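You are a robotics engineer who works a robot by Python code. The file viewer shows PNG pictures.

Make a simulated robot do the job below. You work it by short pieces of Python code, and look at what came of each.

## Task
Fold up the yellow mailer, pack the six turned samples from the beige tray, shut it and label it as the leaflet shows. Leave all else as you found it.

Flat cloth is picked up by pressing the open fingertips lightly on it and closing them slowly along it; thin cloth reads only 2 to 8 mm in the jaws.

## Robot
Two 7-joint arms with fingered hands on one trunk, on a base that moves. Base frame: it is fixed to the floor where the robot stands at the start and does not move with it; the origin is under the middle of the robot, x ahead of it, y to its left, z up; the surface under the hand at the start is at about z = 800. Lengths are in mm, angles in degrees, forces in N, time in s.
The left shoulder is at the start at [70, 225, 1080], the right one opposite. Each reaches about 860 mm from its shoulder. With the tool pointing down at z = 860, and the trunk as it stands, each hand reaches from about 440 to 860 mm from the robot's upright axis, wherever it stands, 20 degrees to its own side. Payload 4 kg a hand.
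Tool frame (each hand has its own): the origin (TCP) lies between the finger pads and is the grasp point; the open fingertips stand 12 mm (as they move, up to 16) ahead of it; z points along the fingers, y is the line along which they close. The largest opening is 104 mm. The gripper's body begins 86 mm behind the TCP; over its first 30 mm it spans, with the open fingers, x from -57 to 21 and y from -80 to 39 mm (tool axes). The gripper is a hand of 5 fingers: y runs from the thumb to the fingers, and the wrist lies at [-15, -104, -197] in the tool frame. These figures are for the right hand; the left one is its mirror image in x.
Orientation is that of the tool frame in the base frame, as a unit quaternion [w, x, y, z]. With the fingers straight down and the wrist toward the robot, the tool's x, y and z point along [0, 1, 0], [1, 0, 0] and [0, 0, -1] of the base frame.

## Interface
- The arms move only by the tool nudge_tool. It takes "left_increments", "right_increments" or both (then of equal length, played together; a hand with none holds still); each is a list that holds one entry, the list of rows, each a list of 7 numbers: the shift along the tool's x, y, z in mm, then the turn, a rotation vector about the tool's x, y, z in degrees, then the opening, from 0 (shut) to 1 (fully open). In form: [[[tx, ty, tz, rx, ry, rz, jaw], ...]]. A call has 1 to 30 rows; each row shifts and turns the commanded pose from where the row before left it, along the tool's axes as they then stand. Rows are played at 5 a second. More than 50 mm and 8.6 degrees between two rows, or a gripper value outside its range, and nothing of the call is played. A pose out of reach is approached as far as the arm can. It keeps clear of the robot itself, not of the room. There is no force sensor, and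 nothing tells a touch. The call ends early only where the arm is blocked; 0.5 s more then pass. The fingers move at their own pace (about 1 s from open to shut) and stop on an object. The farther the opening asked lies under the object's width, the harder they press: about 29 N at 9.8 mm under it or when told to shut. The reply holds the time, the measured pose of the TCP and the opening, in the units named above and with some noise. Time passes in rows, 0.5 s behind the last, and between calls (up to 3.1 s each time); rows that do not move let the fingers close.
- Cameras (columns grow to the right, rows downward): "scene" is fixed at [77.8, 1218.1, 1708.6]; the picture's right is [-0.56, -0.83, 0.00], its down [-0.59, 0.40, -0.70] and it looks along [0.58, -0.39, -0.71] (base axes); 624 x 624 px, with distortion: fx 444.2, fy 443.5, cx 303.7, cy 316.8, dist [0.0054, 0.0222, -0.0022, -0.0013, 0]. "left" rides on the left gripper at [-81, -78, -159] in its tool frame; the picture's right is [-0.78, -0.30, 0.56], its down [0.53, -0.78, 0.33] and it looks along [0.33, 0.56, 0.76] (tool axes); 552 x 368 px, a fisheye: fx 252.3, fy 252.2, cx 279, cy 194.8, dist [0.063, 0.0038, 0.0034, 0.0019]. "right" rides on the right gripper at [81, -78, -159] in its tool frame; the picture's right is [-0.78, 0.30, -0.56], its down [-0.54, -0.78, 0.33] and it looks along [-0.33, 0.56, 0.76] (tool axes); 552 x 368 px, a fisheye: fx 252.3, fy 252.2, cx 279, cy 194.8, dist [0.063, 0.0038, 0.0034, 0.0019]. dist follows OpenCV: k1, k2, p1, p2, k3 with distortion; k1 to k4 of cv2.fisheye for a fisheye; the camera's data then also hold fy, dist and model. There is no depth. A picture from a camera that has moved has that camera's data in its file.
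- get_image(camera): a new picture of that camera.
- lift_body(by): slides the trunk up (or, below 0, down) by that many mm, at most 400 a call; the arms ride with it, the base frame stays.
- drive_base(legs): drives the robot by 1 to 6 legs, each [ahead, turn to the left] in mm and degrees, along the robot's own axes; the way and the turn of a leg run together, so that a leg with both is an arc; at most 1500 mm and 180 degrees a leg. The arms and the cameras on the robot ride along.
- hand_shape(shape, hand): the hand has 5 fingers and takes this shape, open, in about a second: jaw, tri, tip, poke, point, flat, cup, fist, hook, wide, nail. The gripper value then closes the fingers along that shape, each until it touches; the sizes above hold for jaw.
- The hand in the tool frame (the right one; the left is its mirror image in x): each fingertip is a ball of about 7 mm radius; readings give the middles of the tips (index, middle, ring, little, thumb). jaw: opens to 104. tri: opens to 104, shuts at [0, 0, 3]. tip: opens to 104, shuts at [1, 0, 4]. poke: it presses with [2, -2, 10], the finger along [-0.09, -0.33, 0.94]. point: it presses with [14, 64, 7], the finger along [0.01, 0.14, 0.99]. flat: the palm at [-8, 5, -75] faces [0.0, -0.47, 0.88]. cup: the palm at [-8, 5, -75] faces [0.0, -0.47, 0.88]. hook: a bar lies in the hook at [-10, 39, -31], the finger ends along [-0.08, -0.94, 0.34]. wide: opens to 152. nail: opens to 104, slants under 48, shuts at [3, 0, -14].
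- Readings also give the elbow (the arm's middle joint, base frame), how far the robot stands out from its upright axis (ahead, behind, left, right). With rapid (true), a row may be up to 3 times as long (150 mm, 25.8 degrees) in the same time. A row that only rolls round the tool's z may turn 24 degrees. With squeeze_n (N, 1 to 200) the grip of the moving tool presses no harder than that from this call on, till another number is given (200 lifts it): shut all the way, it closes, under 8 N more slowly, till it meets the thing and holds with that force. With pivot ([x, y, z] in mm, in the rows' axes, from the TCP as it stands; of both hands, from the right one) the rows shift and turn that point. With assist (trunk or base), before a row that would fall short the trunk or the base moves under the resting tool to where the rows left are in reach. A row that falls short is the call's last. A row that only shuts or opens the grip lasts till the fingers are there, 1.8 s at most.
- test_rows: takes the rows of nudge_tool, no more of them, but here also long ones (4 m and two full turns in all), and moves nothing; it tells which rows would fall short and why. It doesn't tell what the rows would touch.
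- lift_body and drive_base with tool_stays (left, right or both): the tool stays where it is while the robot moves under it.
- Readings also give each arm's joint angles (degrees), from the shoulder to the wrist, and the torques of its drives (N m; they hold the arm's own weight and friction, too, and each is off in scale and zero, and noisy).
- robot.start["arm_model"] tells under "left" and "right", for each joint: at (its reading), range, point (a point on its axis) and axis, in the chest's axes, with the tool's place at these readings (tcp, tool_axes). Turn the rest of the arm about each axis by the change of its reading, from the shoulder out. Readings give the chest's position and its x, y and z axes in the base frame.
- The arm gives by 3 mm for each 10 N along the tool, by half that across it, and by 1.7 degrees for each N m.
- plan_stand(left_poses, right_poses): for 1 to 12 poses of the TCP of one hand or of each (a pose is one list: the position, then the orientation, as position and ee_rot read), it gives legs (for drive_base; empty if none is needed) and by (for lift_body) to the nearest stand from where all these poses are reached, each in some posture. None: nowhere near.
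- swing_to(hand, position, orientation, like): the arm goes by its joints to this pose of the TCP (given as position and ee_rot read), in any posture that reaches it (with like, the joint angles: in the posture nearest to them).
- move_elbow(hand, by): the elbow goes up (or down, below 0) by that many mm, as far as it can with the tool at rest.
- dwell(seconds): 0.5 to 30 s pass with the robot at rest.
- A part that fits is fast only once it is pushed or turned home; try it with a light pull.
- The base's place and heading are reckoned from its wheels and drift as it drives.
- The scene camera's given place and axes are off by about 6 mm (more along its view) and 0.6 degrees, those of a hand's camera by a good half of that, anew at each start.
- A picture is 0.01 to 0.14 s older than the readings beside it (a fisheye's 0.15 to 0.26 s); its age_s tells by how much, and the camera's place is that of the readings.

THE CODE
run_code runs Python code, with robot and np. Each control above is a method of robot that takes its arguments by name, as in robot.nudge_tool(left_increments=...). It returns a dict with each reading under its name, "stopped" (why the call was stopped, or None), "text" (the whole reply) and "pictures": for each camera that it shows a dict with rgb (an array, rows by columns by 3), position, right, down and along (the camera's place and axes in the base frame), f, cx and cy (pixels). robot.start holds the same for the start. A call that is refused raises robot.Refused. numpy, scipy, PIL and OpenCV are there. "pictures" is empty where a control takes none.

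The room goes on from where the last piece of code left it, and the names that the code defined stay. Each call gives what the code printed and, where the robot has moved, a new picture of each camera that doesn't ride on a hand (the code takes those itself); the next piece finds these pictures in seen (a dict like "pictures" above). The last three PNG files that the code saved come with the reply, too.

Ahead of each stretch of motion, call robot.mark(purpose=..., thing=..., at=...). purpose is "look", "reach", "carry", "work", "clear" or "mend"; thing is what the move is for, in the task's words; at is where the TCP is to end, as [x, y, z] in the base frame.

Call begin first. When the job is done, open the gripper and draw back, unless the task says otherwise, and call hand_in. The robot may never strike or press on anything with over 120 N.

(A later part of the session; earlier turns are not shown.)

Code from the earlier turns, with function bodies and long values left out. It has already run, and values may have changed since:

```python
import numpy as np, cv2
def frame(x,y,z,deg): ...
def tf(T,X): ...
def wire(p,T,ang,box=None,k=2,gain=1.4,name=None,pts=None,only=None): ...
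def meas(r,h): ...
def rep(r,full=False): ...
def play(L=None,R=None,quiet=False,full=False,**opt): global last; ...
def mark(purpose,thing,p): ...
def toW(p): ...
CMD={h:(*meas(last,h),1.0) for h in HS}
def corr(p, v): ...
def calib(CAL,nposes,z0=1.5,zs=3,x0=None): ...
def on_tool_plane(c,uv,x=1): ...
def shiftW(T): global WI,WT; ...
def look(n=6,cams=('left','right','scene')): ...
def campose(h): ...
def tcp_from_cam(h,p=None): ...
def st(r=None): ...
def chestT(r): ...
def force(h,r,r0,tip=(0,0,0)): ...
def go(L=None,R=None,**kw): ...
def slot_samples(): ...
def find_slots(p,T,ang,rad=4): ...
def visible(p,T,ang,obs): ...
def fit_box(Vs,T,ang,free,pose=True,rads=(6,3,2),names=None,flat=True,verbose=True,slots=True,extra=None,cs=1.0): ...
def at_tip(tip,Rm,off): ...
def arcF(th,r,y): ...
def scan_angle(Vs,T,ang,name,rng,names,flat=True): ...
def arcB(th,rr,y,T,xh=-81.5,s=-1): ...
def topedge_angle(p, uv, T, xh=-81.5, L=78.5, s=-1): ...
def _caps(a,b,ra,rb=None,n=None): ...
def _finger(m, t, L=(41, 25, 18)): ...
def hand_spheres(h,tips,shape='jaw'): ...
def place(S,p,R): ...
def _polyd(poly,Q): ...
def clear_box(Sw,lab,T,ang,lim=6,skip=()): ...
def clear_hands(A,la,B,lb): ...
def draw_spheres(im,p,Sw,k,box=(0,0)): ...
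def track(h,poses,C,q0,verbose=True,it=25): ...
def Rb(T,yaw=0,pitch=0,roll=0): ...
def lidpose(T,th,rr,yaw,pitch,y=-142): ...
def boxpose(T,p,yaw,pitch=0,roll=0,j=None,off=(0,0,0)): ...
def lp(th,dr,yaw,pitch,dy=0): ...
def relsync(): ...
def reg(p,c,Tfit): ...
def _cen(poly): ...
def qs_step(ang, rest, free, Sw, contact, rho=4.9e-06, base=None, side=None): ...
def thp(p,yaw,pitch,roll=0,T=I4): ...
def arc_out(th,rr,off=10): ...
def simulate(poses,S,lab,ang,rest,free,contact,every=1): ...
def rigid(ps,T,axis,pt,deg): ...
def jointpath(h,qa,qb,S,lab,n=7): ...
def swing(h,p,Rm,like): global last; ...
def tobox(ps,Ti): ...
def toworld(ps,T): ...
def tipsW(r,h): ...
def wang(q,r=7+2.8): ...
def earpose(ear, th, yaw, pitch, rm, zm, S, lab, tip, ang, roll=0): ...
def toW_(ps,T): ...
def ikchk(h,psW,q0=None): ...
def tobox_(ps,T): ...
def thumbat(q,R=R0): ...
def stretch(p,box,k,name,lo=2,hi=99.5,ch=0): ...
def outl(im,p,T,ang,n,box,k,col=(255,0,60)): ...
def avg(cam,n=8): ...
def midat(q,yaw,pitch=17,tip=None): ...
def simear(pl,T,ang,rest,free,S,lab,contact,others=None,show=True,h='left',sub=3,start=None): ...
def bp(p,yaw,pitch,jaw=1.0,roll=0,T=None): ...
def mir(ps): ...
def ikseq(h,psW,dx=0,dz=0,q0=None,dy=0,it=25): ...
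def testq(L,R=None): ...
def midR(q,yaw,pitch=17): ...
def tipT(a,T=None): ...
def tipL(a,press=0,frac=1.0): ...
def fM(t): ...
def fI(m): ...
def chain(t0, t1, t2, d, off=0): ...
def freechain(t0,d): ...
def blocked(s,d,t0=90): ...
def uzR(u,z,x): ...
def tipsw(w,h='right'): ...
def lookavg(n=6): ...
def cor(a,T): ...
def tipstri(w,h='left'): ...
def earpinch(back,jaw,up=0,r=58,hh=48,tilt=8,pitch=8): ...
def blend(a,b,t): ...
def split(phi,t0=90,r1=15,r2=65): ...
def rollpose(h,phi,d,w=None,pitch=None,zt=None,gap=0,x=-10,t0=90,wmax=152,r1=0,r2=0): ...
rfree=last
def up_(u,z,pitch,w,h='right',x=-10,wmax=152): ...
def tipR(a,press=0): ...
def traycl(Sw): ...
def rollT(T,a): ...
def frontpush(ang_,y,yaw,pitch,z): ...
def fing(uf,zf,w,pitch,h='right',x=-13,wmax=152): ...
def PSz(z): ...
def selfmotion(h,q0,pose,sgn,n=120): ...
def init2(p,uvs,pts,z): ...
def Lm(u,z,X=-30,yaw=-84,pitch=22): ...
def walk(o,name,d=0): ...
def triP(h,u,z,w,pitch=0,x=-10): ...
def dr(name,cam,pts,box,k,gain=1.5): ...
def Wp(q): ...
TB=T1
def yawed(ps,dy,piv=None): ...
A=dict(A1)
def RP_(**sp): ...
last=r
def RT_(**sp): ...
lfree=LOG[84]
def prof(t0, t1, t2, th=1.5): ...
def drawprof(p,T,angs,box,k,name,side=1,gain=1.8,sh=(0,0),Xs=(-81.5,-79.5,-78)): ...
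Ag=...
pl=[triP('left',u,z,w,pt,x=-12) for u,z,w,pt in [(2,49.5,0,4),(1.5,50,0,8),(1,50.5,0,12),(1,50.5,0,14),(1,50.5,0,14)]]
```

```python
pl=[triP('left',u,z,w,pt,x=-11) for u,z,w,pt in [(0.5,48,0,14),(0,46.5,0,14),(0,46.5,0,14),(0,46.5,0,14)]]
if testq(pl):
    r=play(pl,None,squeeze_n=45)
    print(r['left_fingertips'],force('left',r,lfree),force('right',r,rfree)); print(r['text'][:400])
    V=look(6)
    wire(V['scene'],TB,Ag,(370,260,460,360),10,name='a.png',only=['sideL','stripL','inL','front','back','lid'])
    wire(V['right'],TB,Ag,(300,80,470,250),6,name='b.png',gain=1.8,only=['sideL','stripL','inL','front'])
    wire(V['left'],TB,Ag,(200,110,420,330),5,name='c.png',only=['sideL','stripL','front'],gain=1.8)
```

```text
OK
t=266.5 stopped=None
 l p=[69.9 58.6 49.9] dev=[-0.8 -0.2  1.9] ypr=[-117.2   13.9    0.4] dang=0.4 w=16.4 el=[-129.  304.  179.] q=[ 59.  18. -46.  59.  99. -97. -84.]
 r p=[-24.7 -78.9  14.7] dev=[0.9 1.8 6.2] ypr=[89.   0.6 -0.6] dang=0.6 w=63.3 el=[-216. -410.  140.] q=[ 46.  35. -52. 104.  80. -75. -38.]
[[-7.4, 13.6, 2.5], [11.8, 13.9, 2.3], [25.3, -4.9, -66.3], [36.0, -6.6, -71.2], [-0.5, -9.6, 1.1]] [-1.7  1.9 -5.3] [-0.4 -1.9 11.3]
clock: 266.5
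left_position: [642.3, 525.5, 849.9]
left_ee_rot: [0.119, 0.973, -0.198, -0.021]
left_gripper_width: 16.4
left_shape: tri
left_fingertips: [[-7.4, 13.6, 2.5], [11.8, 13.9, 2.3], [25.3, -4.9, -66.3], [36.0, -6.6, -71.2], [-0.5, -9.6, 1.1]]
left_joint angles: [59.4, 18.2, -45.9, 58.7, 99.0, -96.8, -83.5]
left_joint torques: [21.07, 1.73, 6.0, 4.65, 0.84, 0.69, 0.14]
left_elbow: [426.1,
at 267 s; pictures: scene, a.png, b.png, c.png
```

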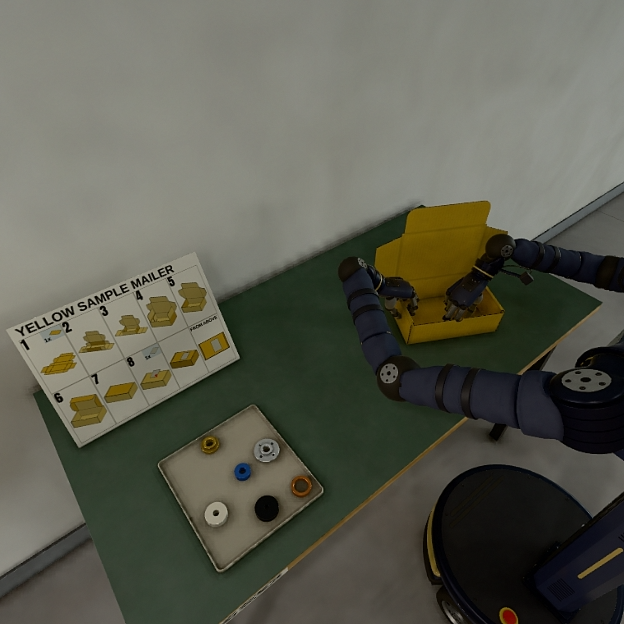

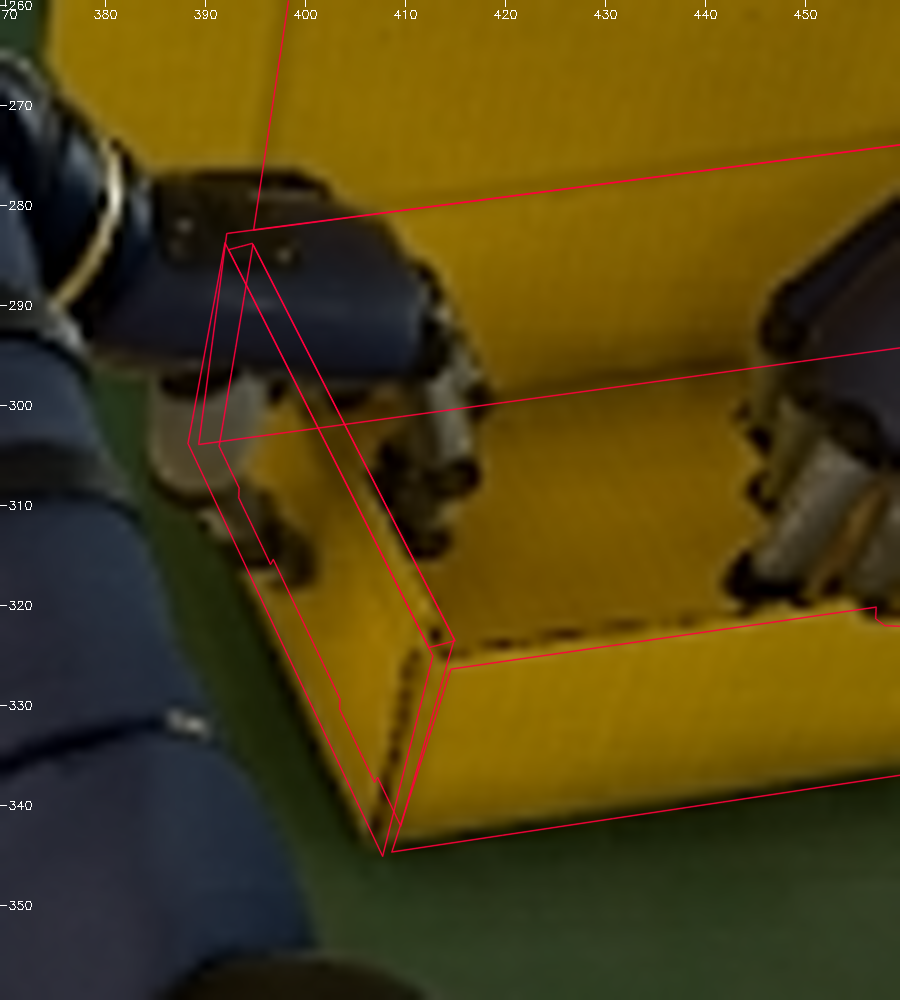

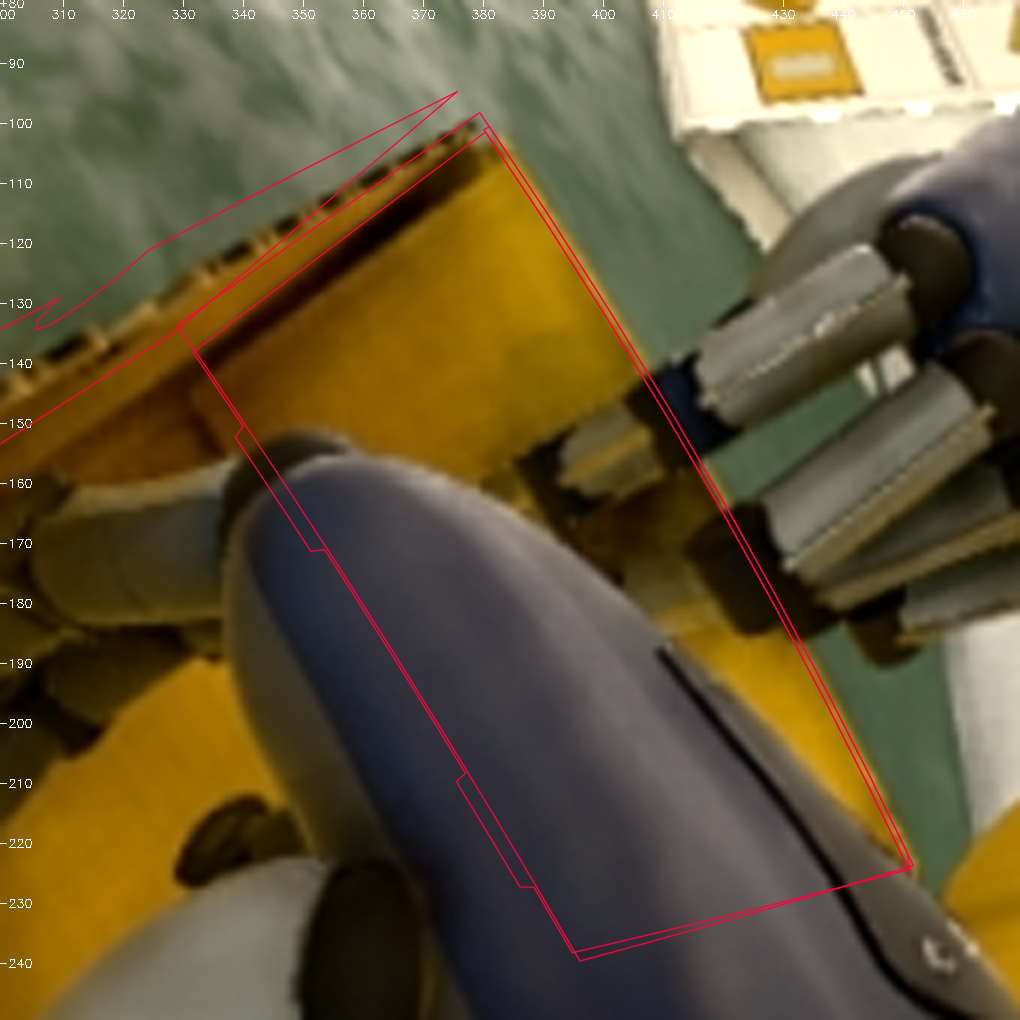

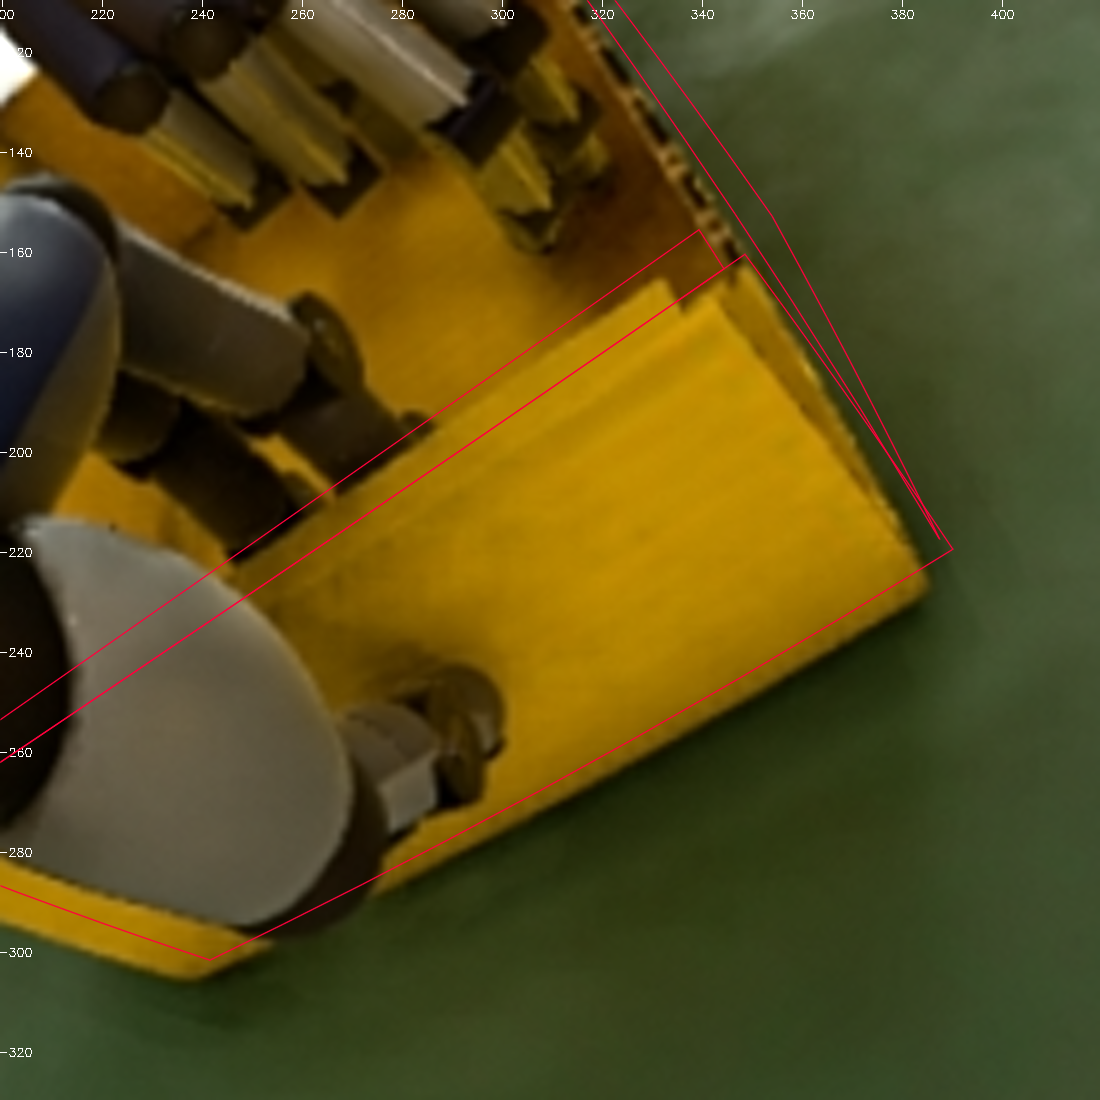

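```python
V=look(12); Vs=[V['scene'],V['left'],V['right']]
Ag=dict(A); Ag.update(sideL=90,stripL=78,inL=102,front=86.5,back=86.5,lid=0)
NN=['base','front','back','lid','tuck','wingL','wingR','sideL']
T1,A1=fit_box(Vs,frame(27,-60,1.5,-27.5),Ag,['lid','tuck','wingL','wingR','sideL'],rads=(5,3,2),names=NN)
drawprof(V['right'],T1,[(90,78,102),(90,78,96)],(305,115,365,165),17,'a.png',gain=2.6,Xs=(-81.5,-79.5,-76))
wire(V['right'],T1,A1,(300,85,400,165),11,name='b.png',gain=2.2,only=['base','front','inL'])
wire(V['left'],T1,A1,(290,130,400,260),8,name='c.png',only=['sideL','stripL','front'],gain=1.8)
print(tobox_(meas(last,'left')[:2]+(0,),T1)[0],[np.round(tf(np.linalg.inv(T1),t_),1) for t_ in tipsW(last,'left')])
```

```text
([24.6, -61.2, 1.5], [-27.18, 0.0, 0.0]) {'front': 86.5, 'back': 86.5, 'lid': 0.1, 'wingL': 5.1, 'ebL': 90.0, 'efL': 92.0, 'wingR': 0.7, 'ebR': 92.0, 'efR': 93.0, 'sideR': 90.0, 'stripR': 90.0, 'inR': 90.0, 'sideL': 90.0, 'stripL': 78.0, 'inL': 102.0, 'tuck': 1.4} [92, 45, 27] 0.2 [[0.0, -0.0, 0.1], [0.2, 0.7, -0.1], [-1.3, -1.2, 0.3]]
[-14.4 127.2  48.4] [array([-21.9, 113.4,  49.2]), array([ -2.7, 113.2,  49.6]), array([ 10.5, 147.9, 111.7]), array([ 21.1, 150.7, 116.2]), array([-14.9, 136.3,  45. ])]
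at 267 s; pictures: a.png, b.png, c.png
```

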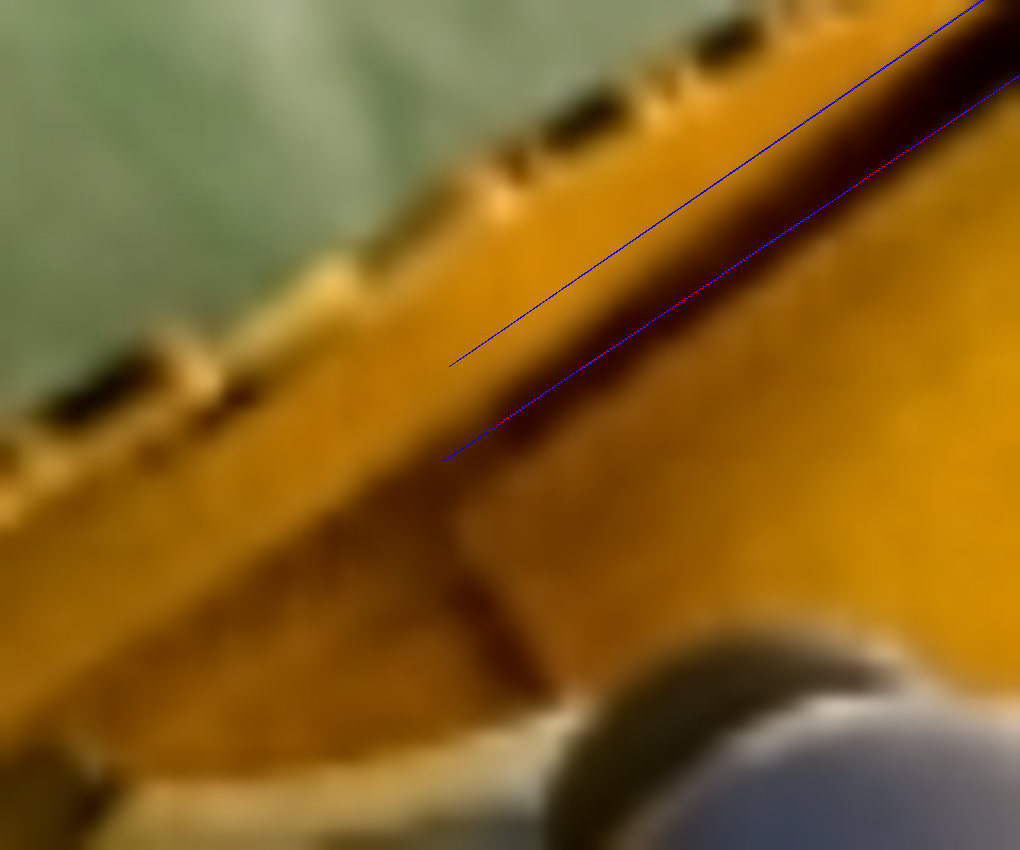

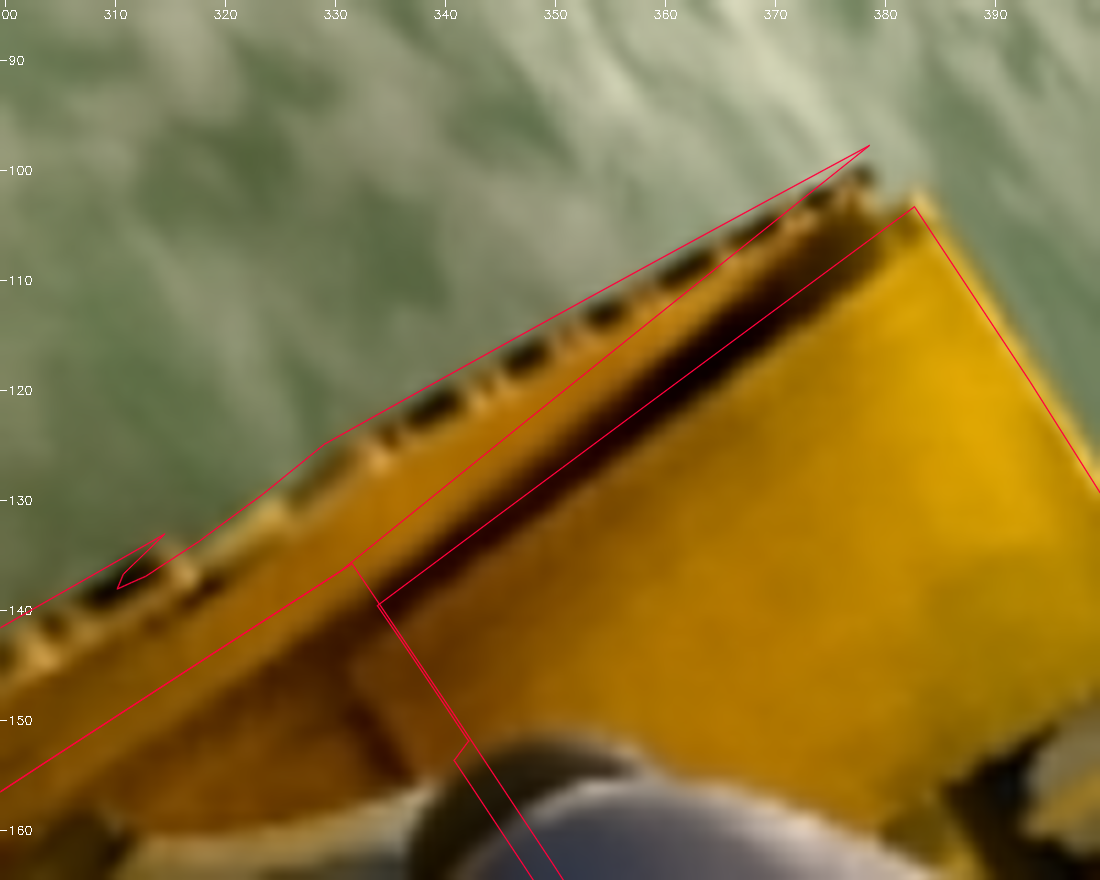

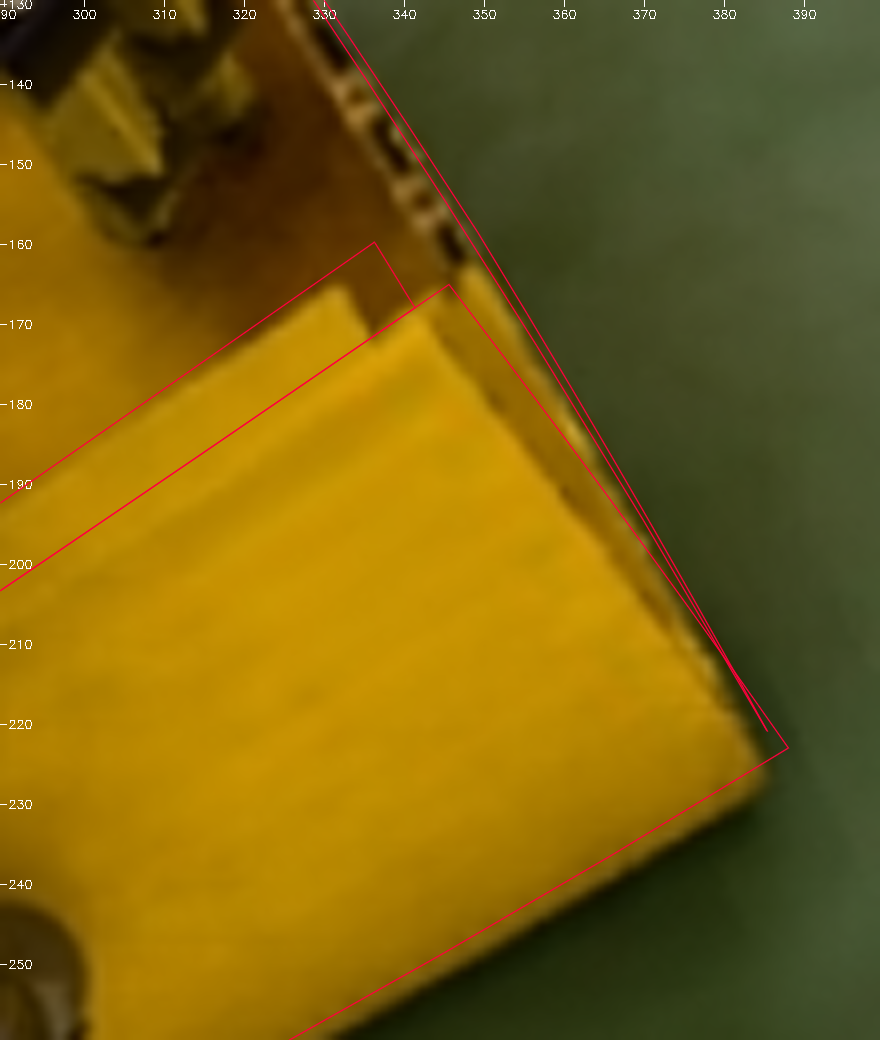

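```python
TB=T1
p0,R0_,j0=CMD['left']
print(tobox_(CMD['left'],TB)[0])
pl=[triP('left',u,z,w,pt,x=-14) for u,z,w,pt in [(1.3,46.5,0,17),(0.8,46.5,0,20),(0.3,46.8,0,23),(0.3,46.8,0,23),(0.3,46.8,0,23)]]
if testq(pl):
    r=play(pl,None)
    print(r['left_fingertips'],force('left',r,lfree),force('right',r,rfree))
    V=look(8)
    wire(V['right'],TB,A1,(300,85,400,165),11,name='b.png',gain=2.2,only=['base','front','inL'])
    wire(V['left'],TB,A1,(200,110,420,330),5,name='c.png',only=['sideL','stripL','front'],gain=1.8)
```

```text
[-13.9 127.8  46.5]
OK
t=267.9 stopped=None
 l p=[72.  59.  49.9] dev=[ 0.7 -1.1  1.6] ypr=[-117.4   22.9    0.3] dang=0.4 w=15.1 el=[-128.  301.  171.] q=[ 58.  17. -42.  52. 104. -99. -89.]
 r p=[-24.8 -79.   14.7] dev=[0.8 1.7 6.2] ypr=[89.   0.6 -0.6] dang=0.6 w=63.3 el=[-216. -409.  138.] q=[ 46.  35. -52. 104.  80. -75. -38.]
[[-7.4, 13.6, 2.5], [4.6, 13.8, 1.7], [24.7, -3.9, -65.9], [36.0, -6.6, -71.2], [-1.0, -9.0, 1.0]] [ 2.5  0.8 -6.6] [-1.1 -1.8 11.8]
at 268 s; pictures: scene, b.png, c.png
```

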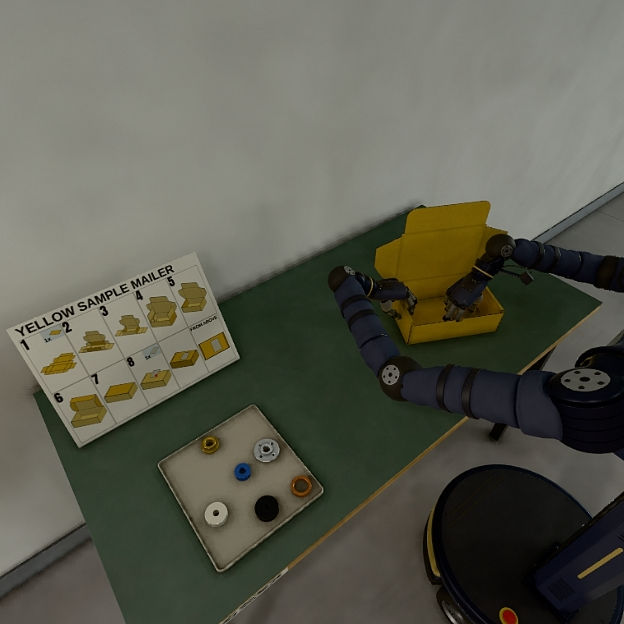

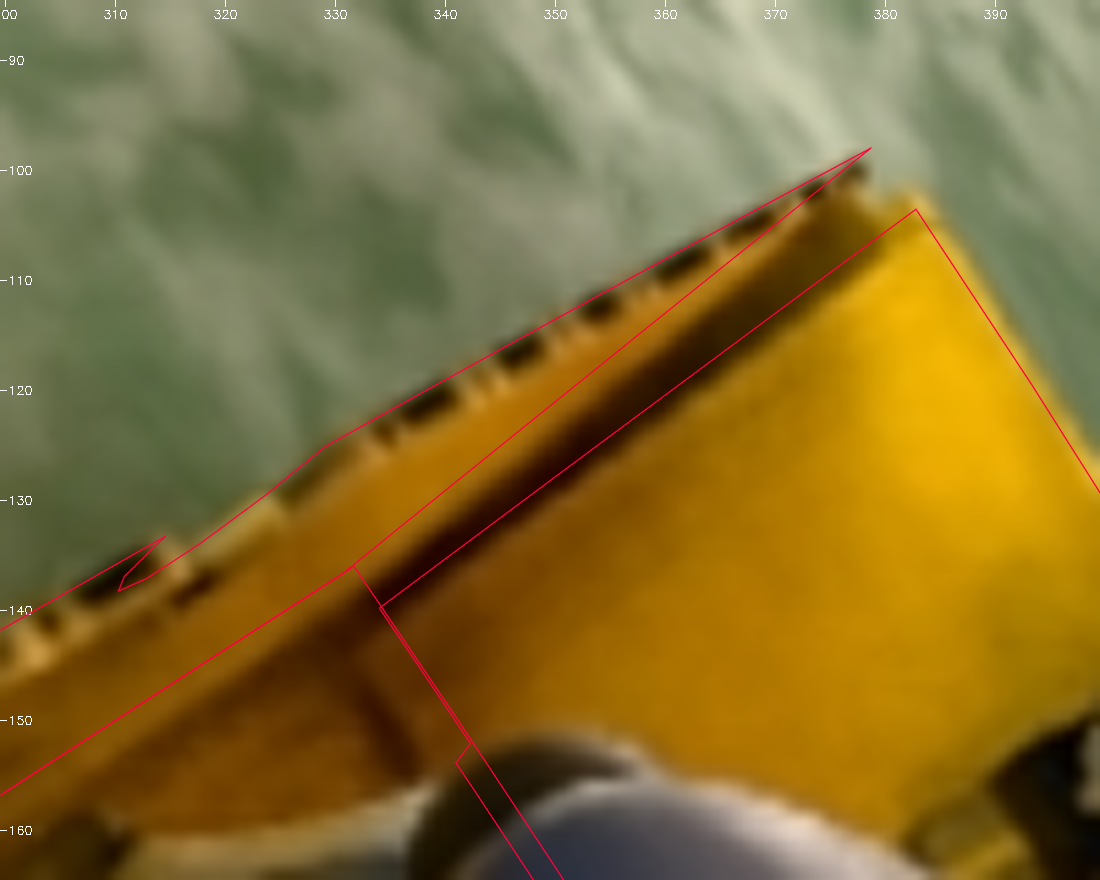

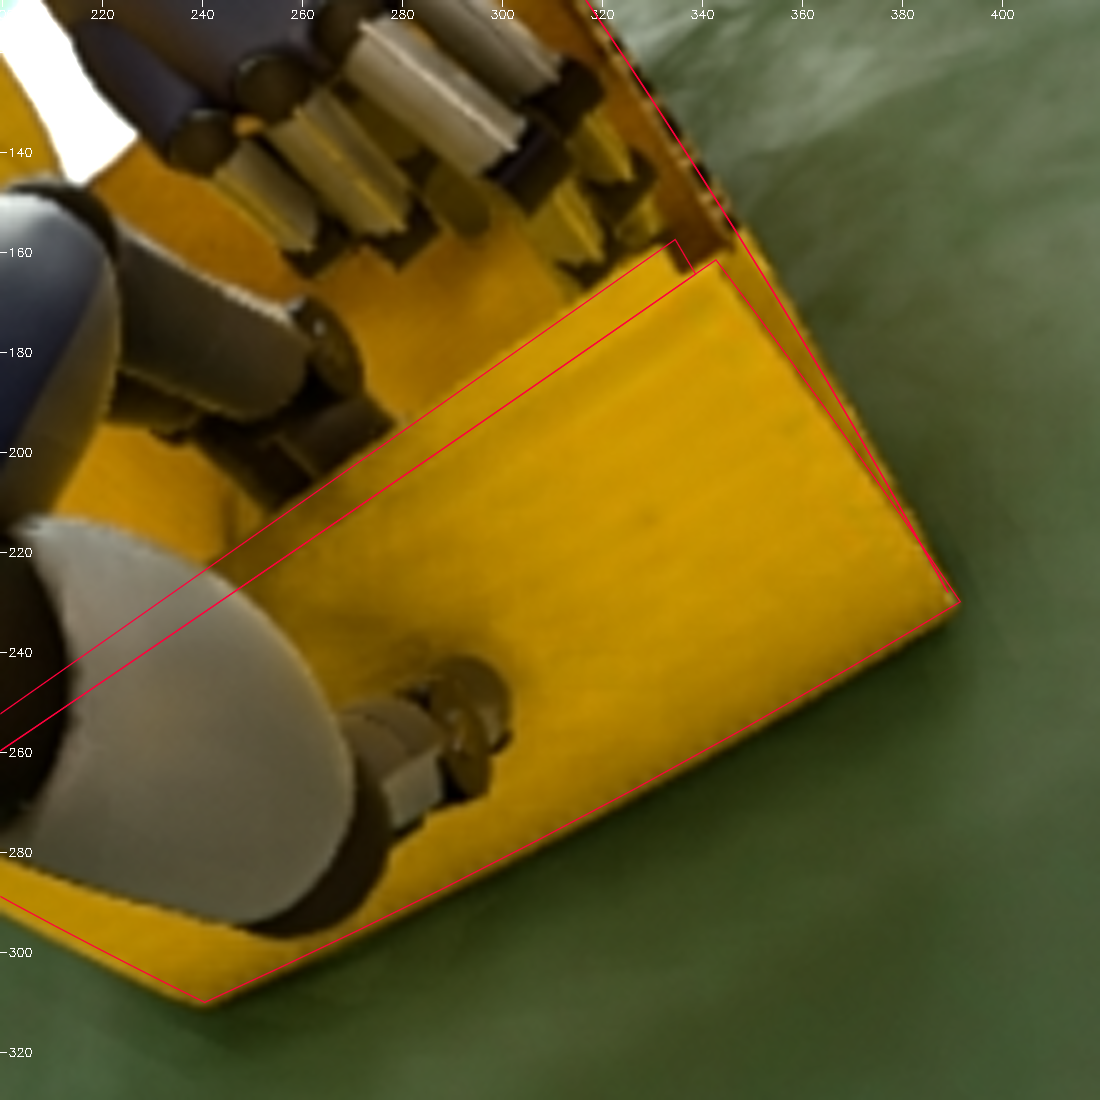

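```python
V=look(12)
wire(V['left'],TB,A1,(200,100,280,180),13,name='a.png',gain=2.2,only=['base','back','inR'])
wire(V['scene'],TB,A1,(465,275,515,330),18,name='b.png',gain=2.2,only=['base','front','inR'])
wire(V['right'],TB,A1,(300,150,480,330),6,name='c.png',gain=2.2,only=['base','back','inL'])
```

```text
at 268 s; pictures: a.png, b.png, c.png
```

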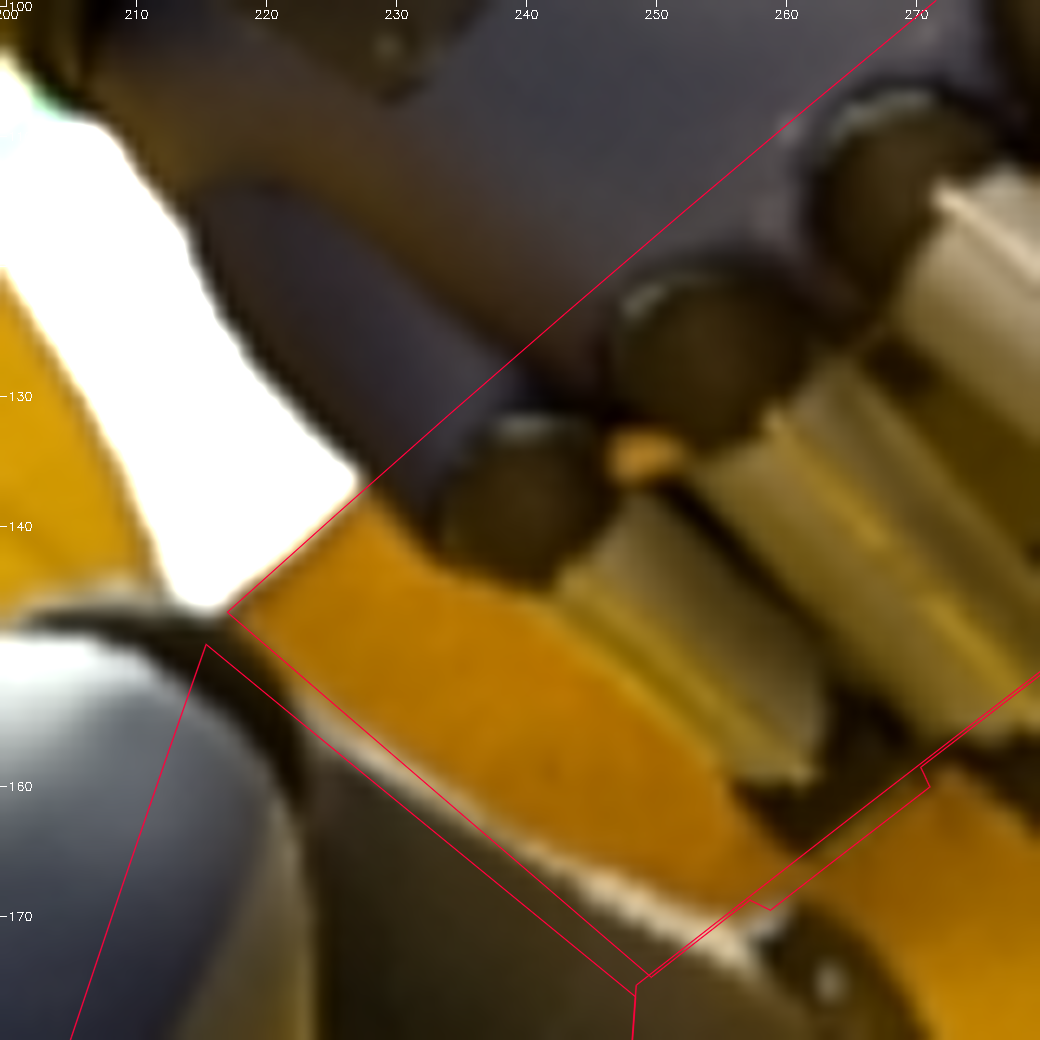

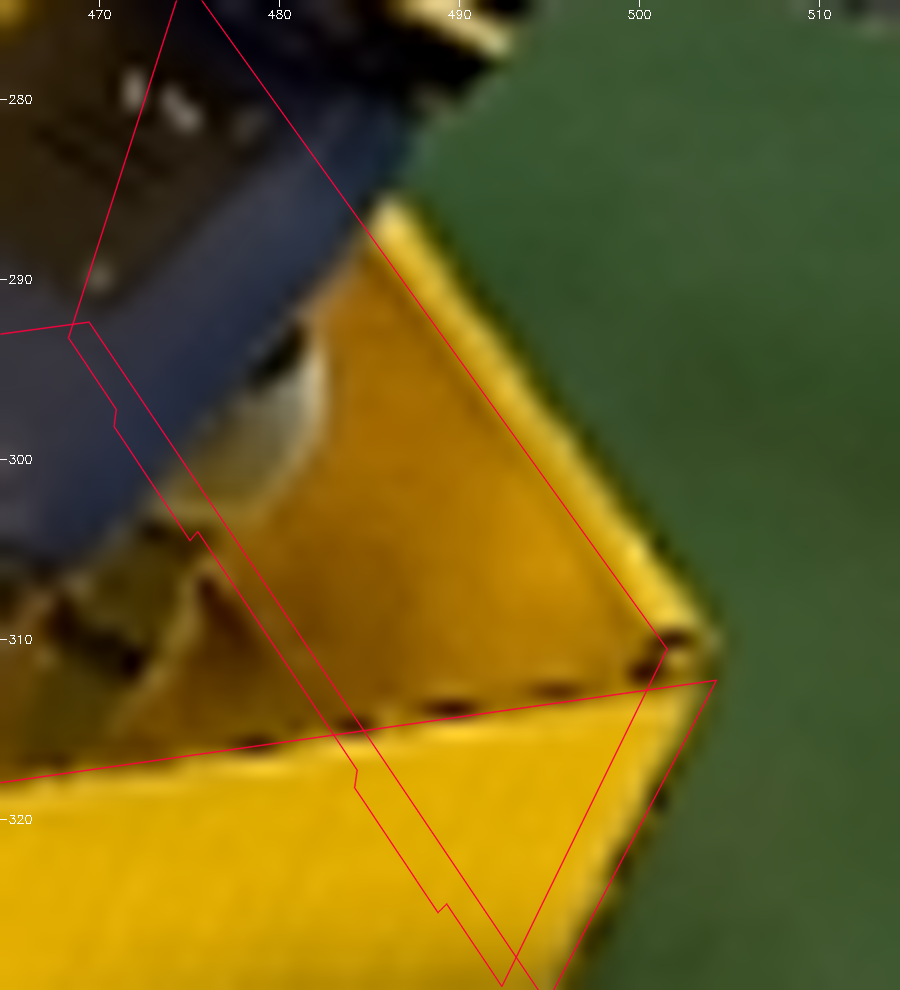

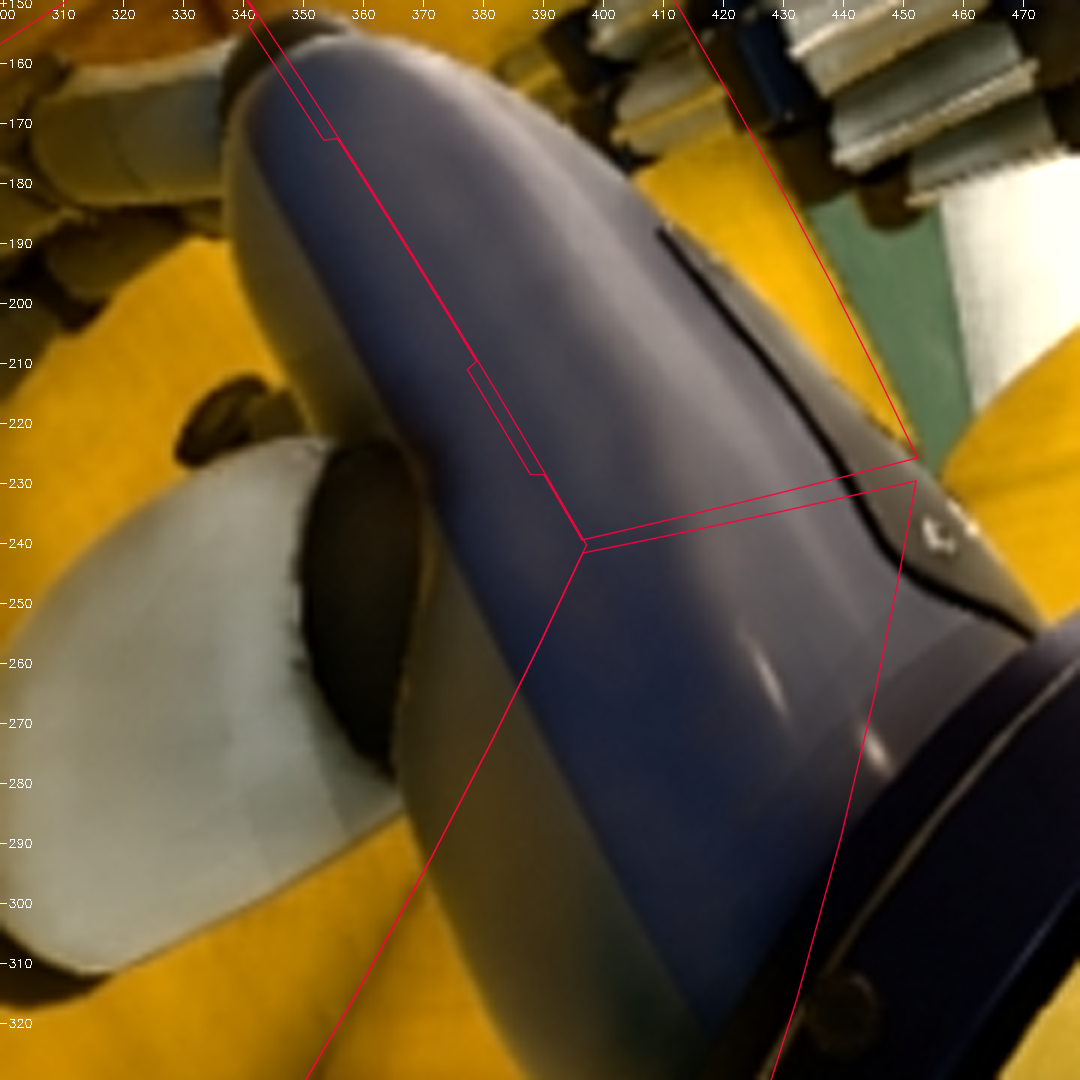

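```python
pl=[triP('left',u,z,0,pt,x=-14) for u,z,pt in [(0.5,46.8,20),(0.8,46.8,16.5),(1.1,46.8,13),(1.4,46.8,9.5),(1.7,46.8,6),(2,46.8,3),(2,46.8,0),(2,46.8,0)]]
if testq(pl):
    r=play(pl,None)
    print(r['left_fingertips'],force('left',r,lfree),force('right',r,rfree))
    V=look(8)
    wire(V['right'],TB,A1,(300,85,400,165),11,name='b.png',gain=2.2,only=['base','front','inL'])
    wire(V['left'],TB,A1,(200,110,420,330),5,name='c.png',only=['sideL','stripL','front'],gain=1.8)
```

```text
OK
t=269.8 stopped=None
 l p=[69.7 56.2 51.5] dev=[-0.7 -2.4  3.2] ypr=[-117.2    0.7    0.1] dang=0.7 w=15.0 el=[-124.  306.  194.] q=[ 62.  19. -52.  67.  92. -94. -76.]
 r p=[-24.7 -79.3  14.7] dev=[1.  1.4 6.2] ypr=[89.   0.3 -0.2] dang=0.2 w=63.5 el=[-216. -408.  142.] q=[ 45.  35. -52. 104.  80. -75. -38.]
[[-6.7, 10.3, 2.2], [8.7, 10.8, 0.1], [25.3, -5.1, -66.3], [36.0, -6.6, -71.2], [-0.2, -11.8, 1.9]] [-1.3 -2.4 -5.8] [-0.4 -1.7 10.9]
at 270 s; pictures: scene, b.png, c.png
```

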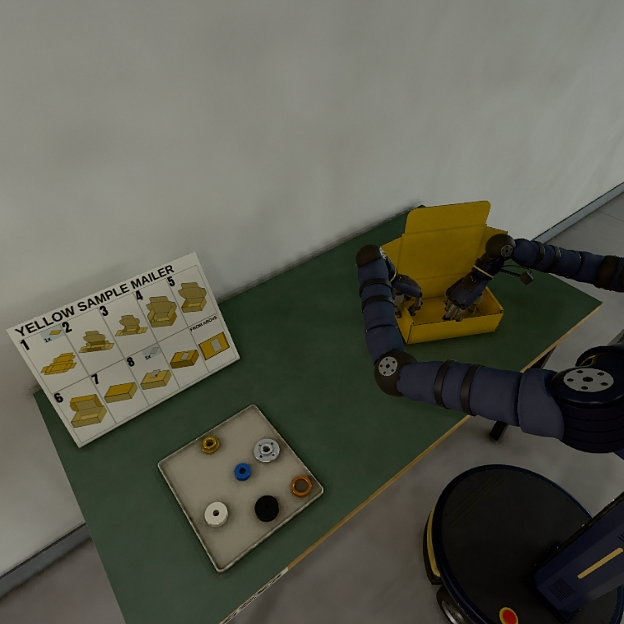

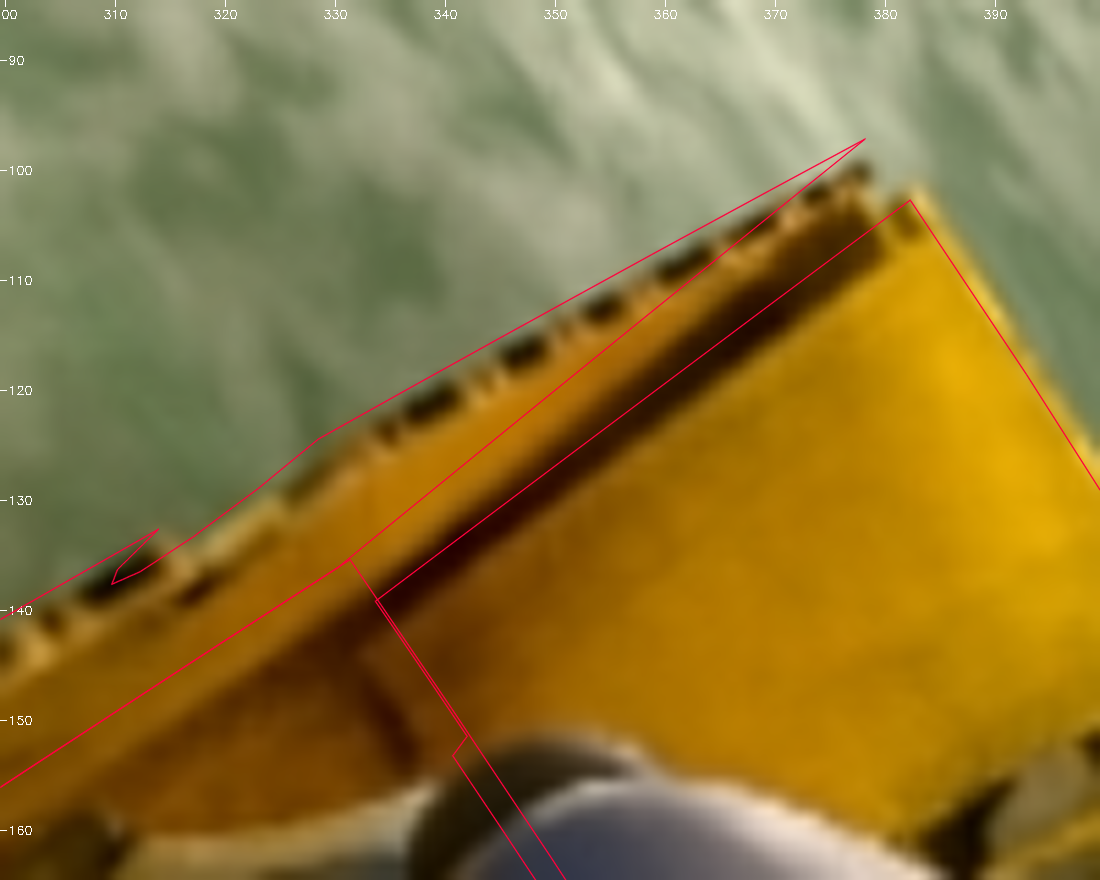

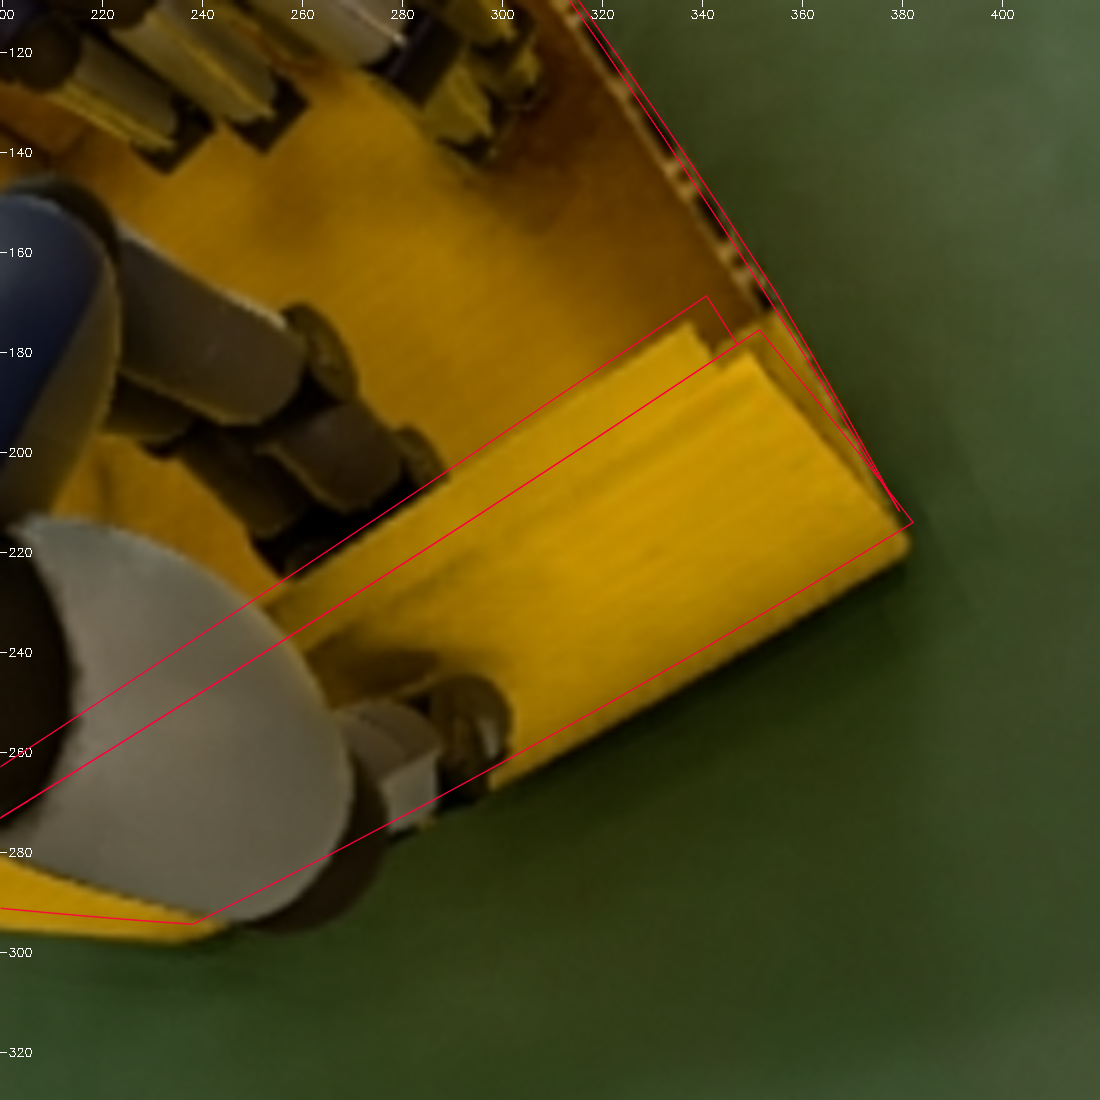

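```python
Vb=V
pl=[triP('left',u,z,0,pt,x=-14) for u,z,pt in [(2,44,0),(2,39,-0.5),(2,34,-1),(2,29,-1.5),(2,25,-2),(2,25,-2)]]
if testq(pl):
    r=play(pl,None,squeeze_n=12)
    print(r['left_fingertips'],force('left',r,lfree),force('right',r,rfree))
    V=look(8)
    wire(V['right'],TB,A1,(300,85,400,165),11,name='b.png',gain=2.2,only=['base','front','inL'])
    wire(V['left'],TB,A1,(200,110,420,330),5,name='c.png',only=['sideL','stripL','front'],gain=1.8)
```

```text
OK
t=271.3 stopped=None
 l p=[71.1 56.  45. ] dev=[ 0.7 -2.6 18.5] ypr=[-117.5   -1.7    1.6] dang=1.7 w=18.4 el=[-125.  309.  192.] q=[ 62.  19. -53.  68.  89. -93. -76.]
 r p=[-26.5 -78.8  13.5] dev=[-0.9  1.8  5. ] ypr=[89.   0.3 -0.6] dang=0.6 w=63.5 el=[-217. -406.  140.] q=[ 45.  35. -52. 103.  80. -75. -39.]
[[-7.8, 12.7, 2.0], [9.3, 13.6, 2.0], [25.3, -3.8, -68.6], [36.0, -6.6, -71.2], [-0.6, -11.5, 1.5]] [-0.9  2.9 22.2] [ 0.7 -0.7  8.4]
at 271 s; pictures: scene, b.png, c.png
```

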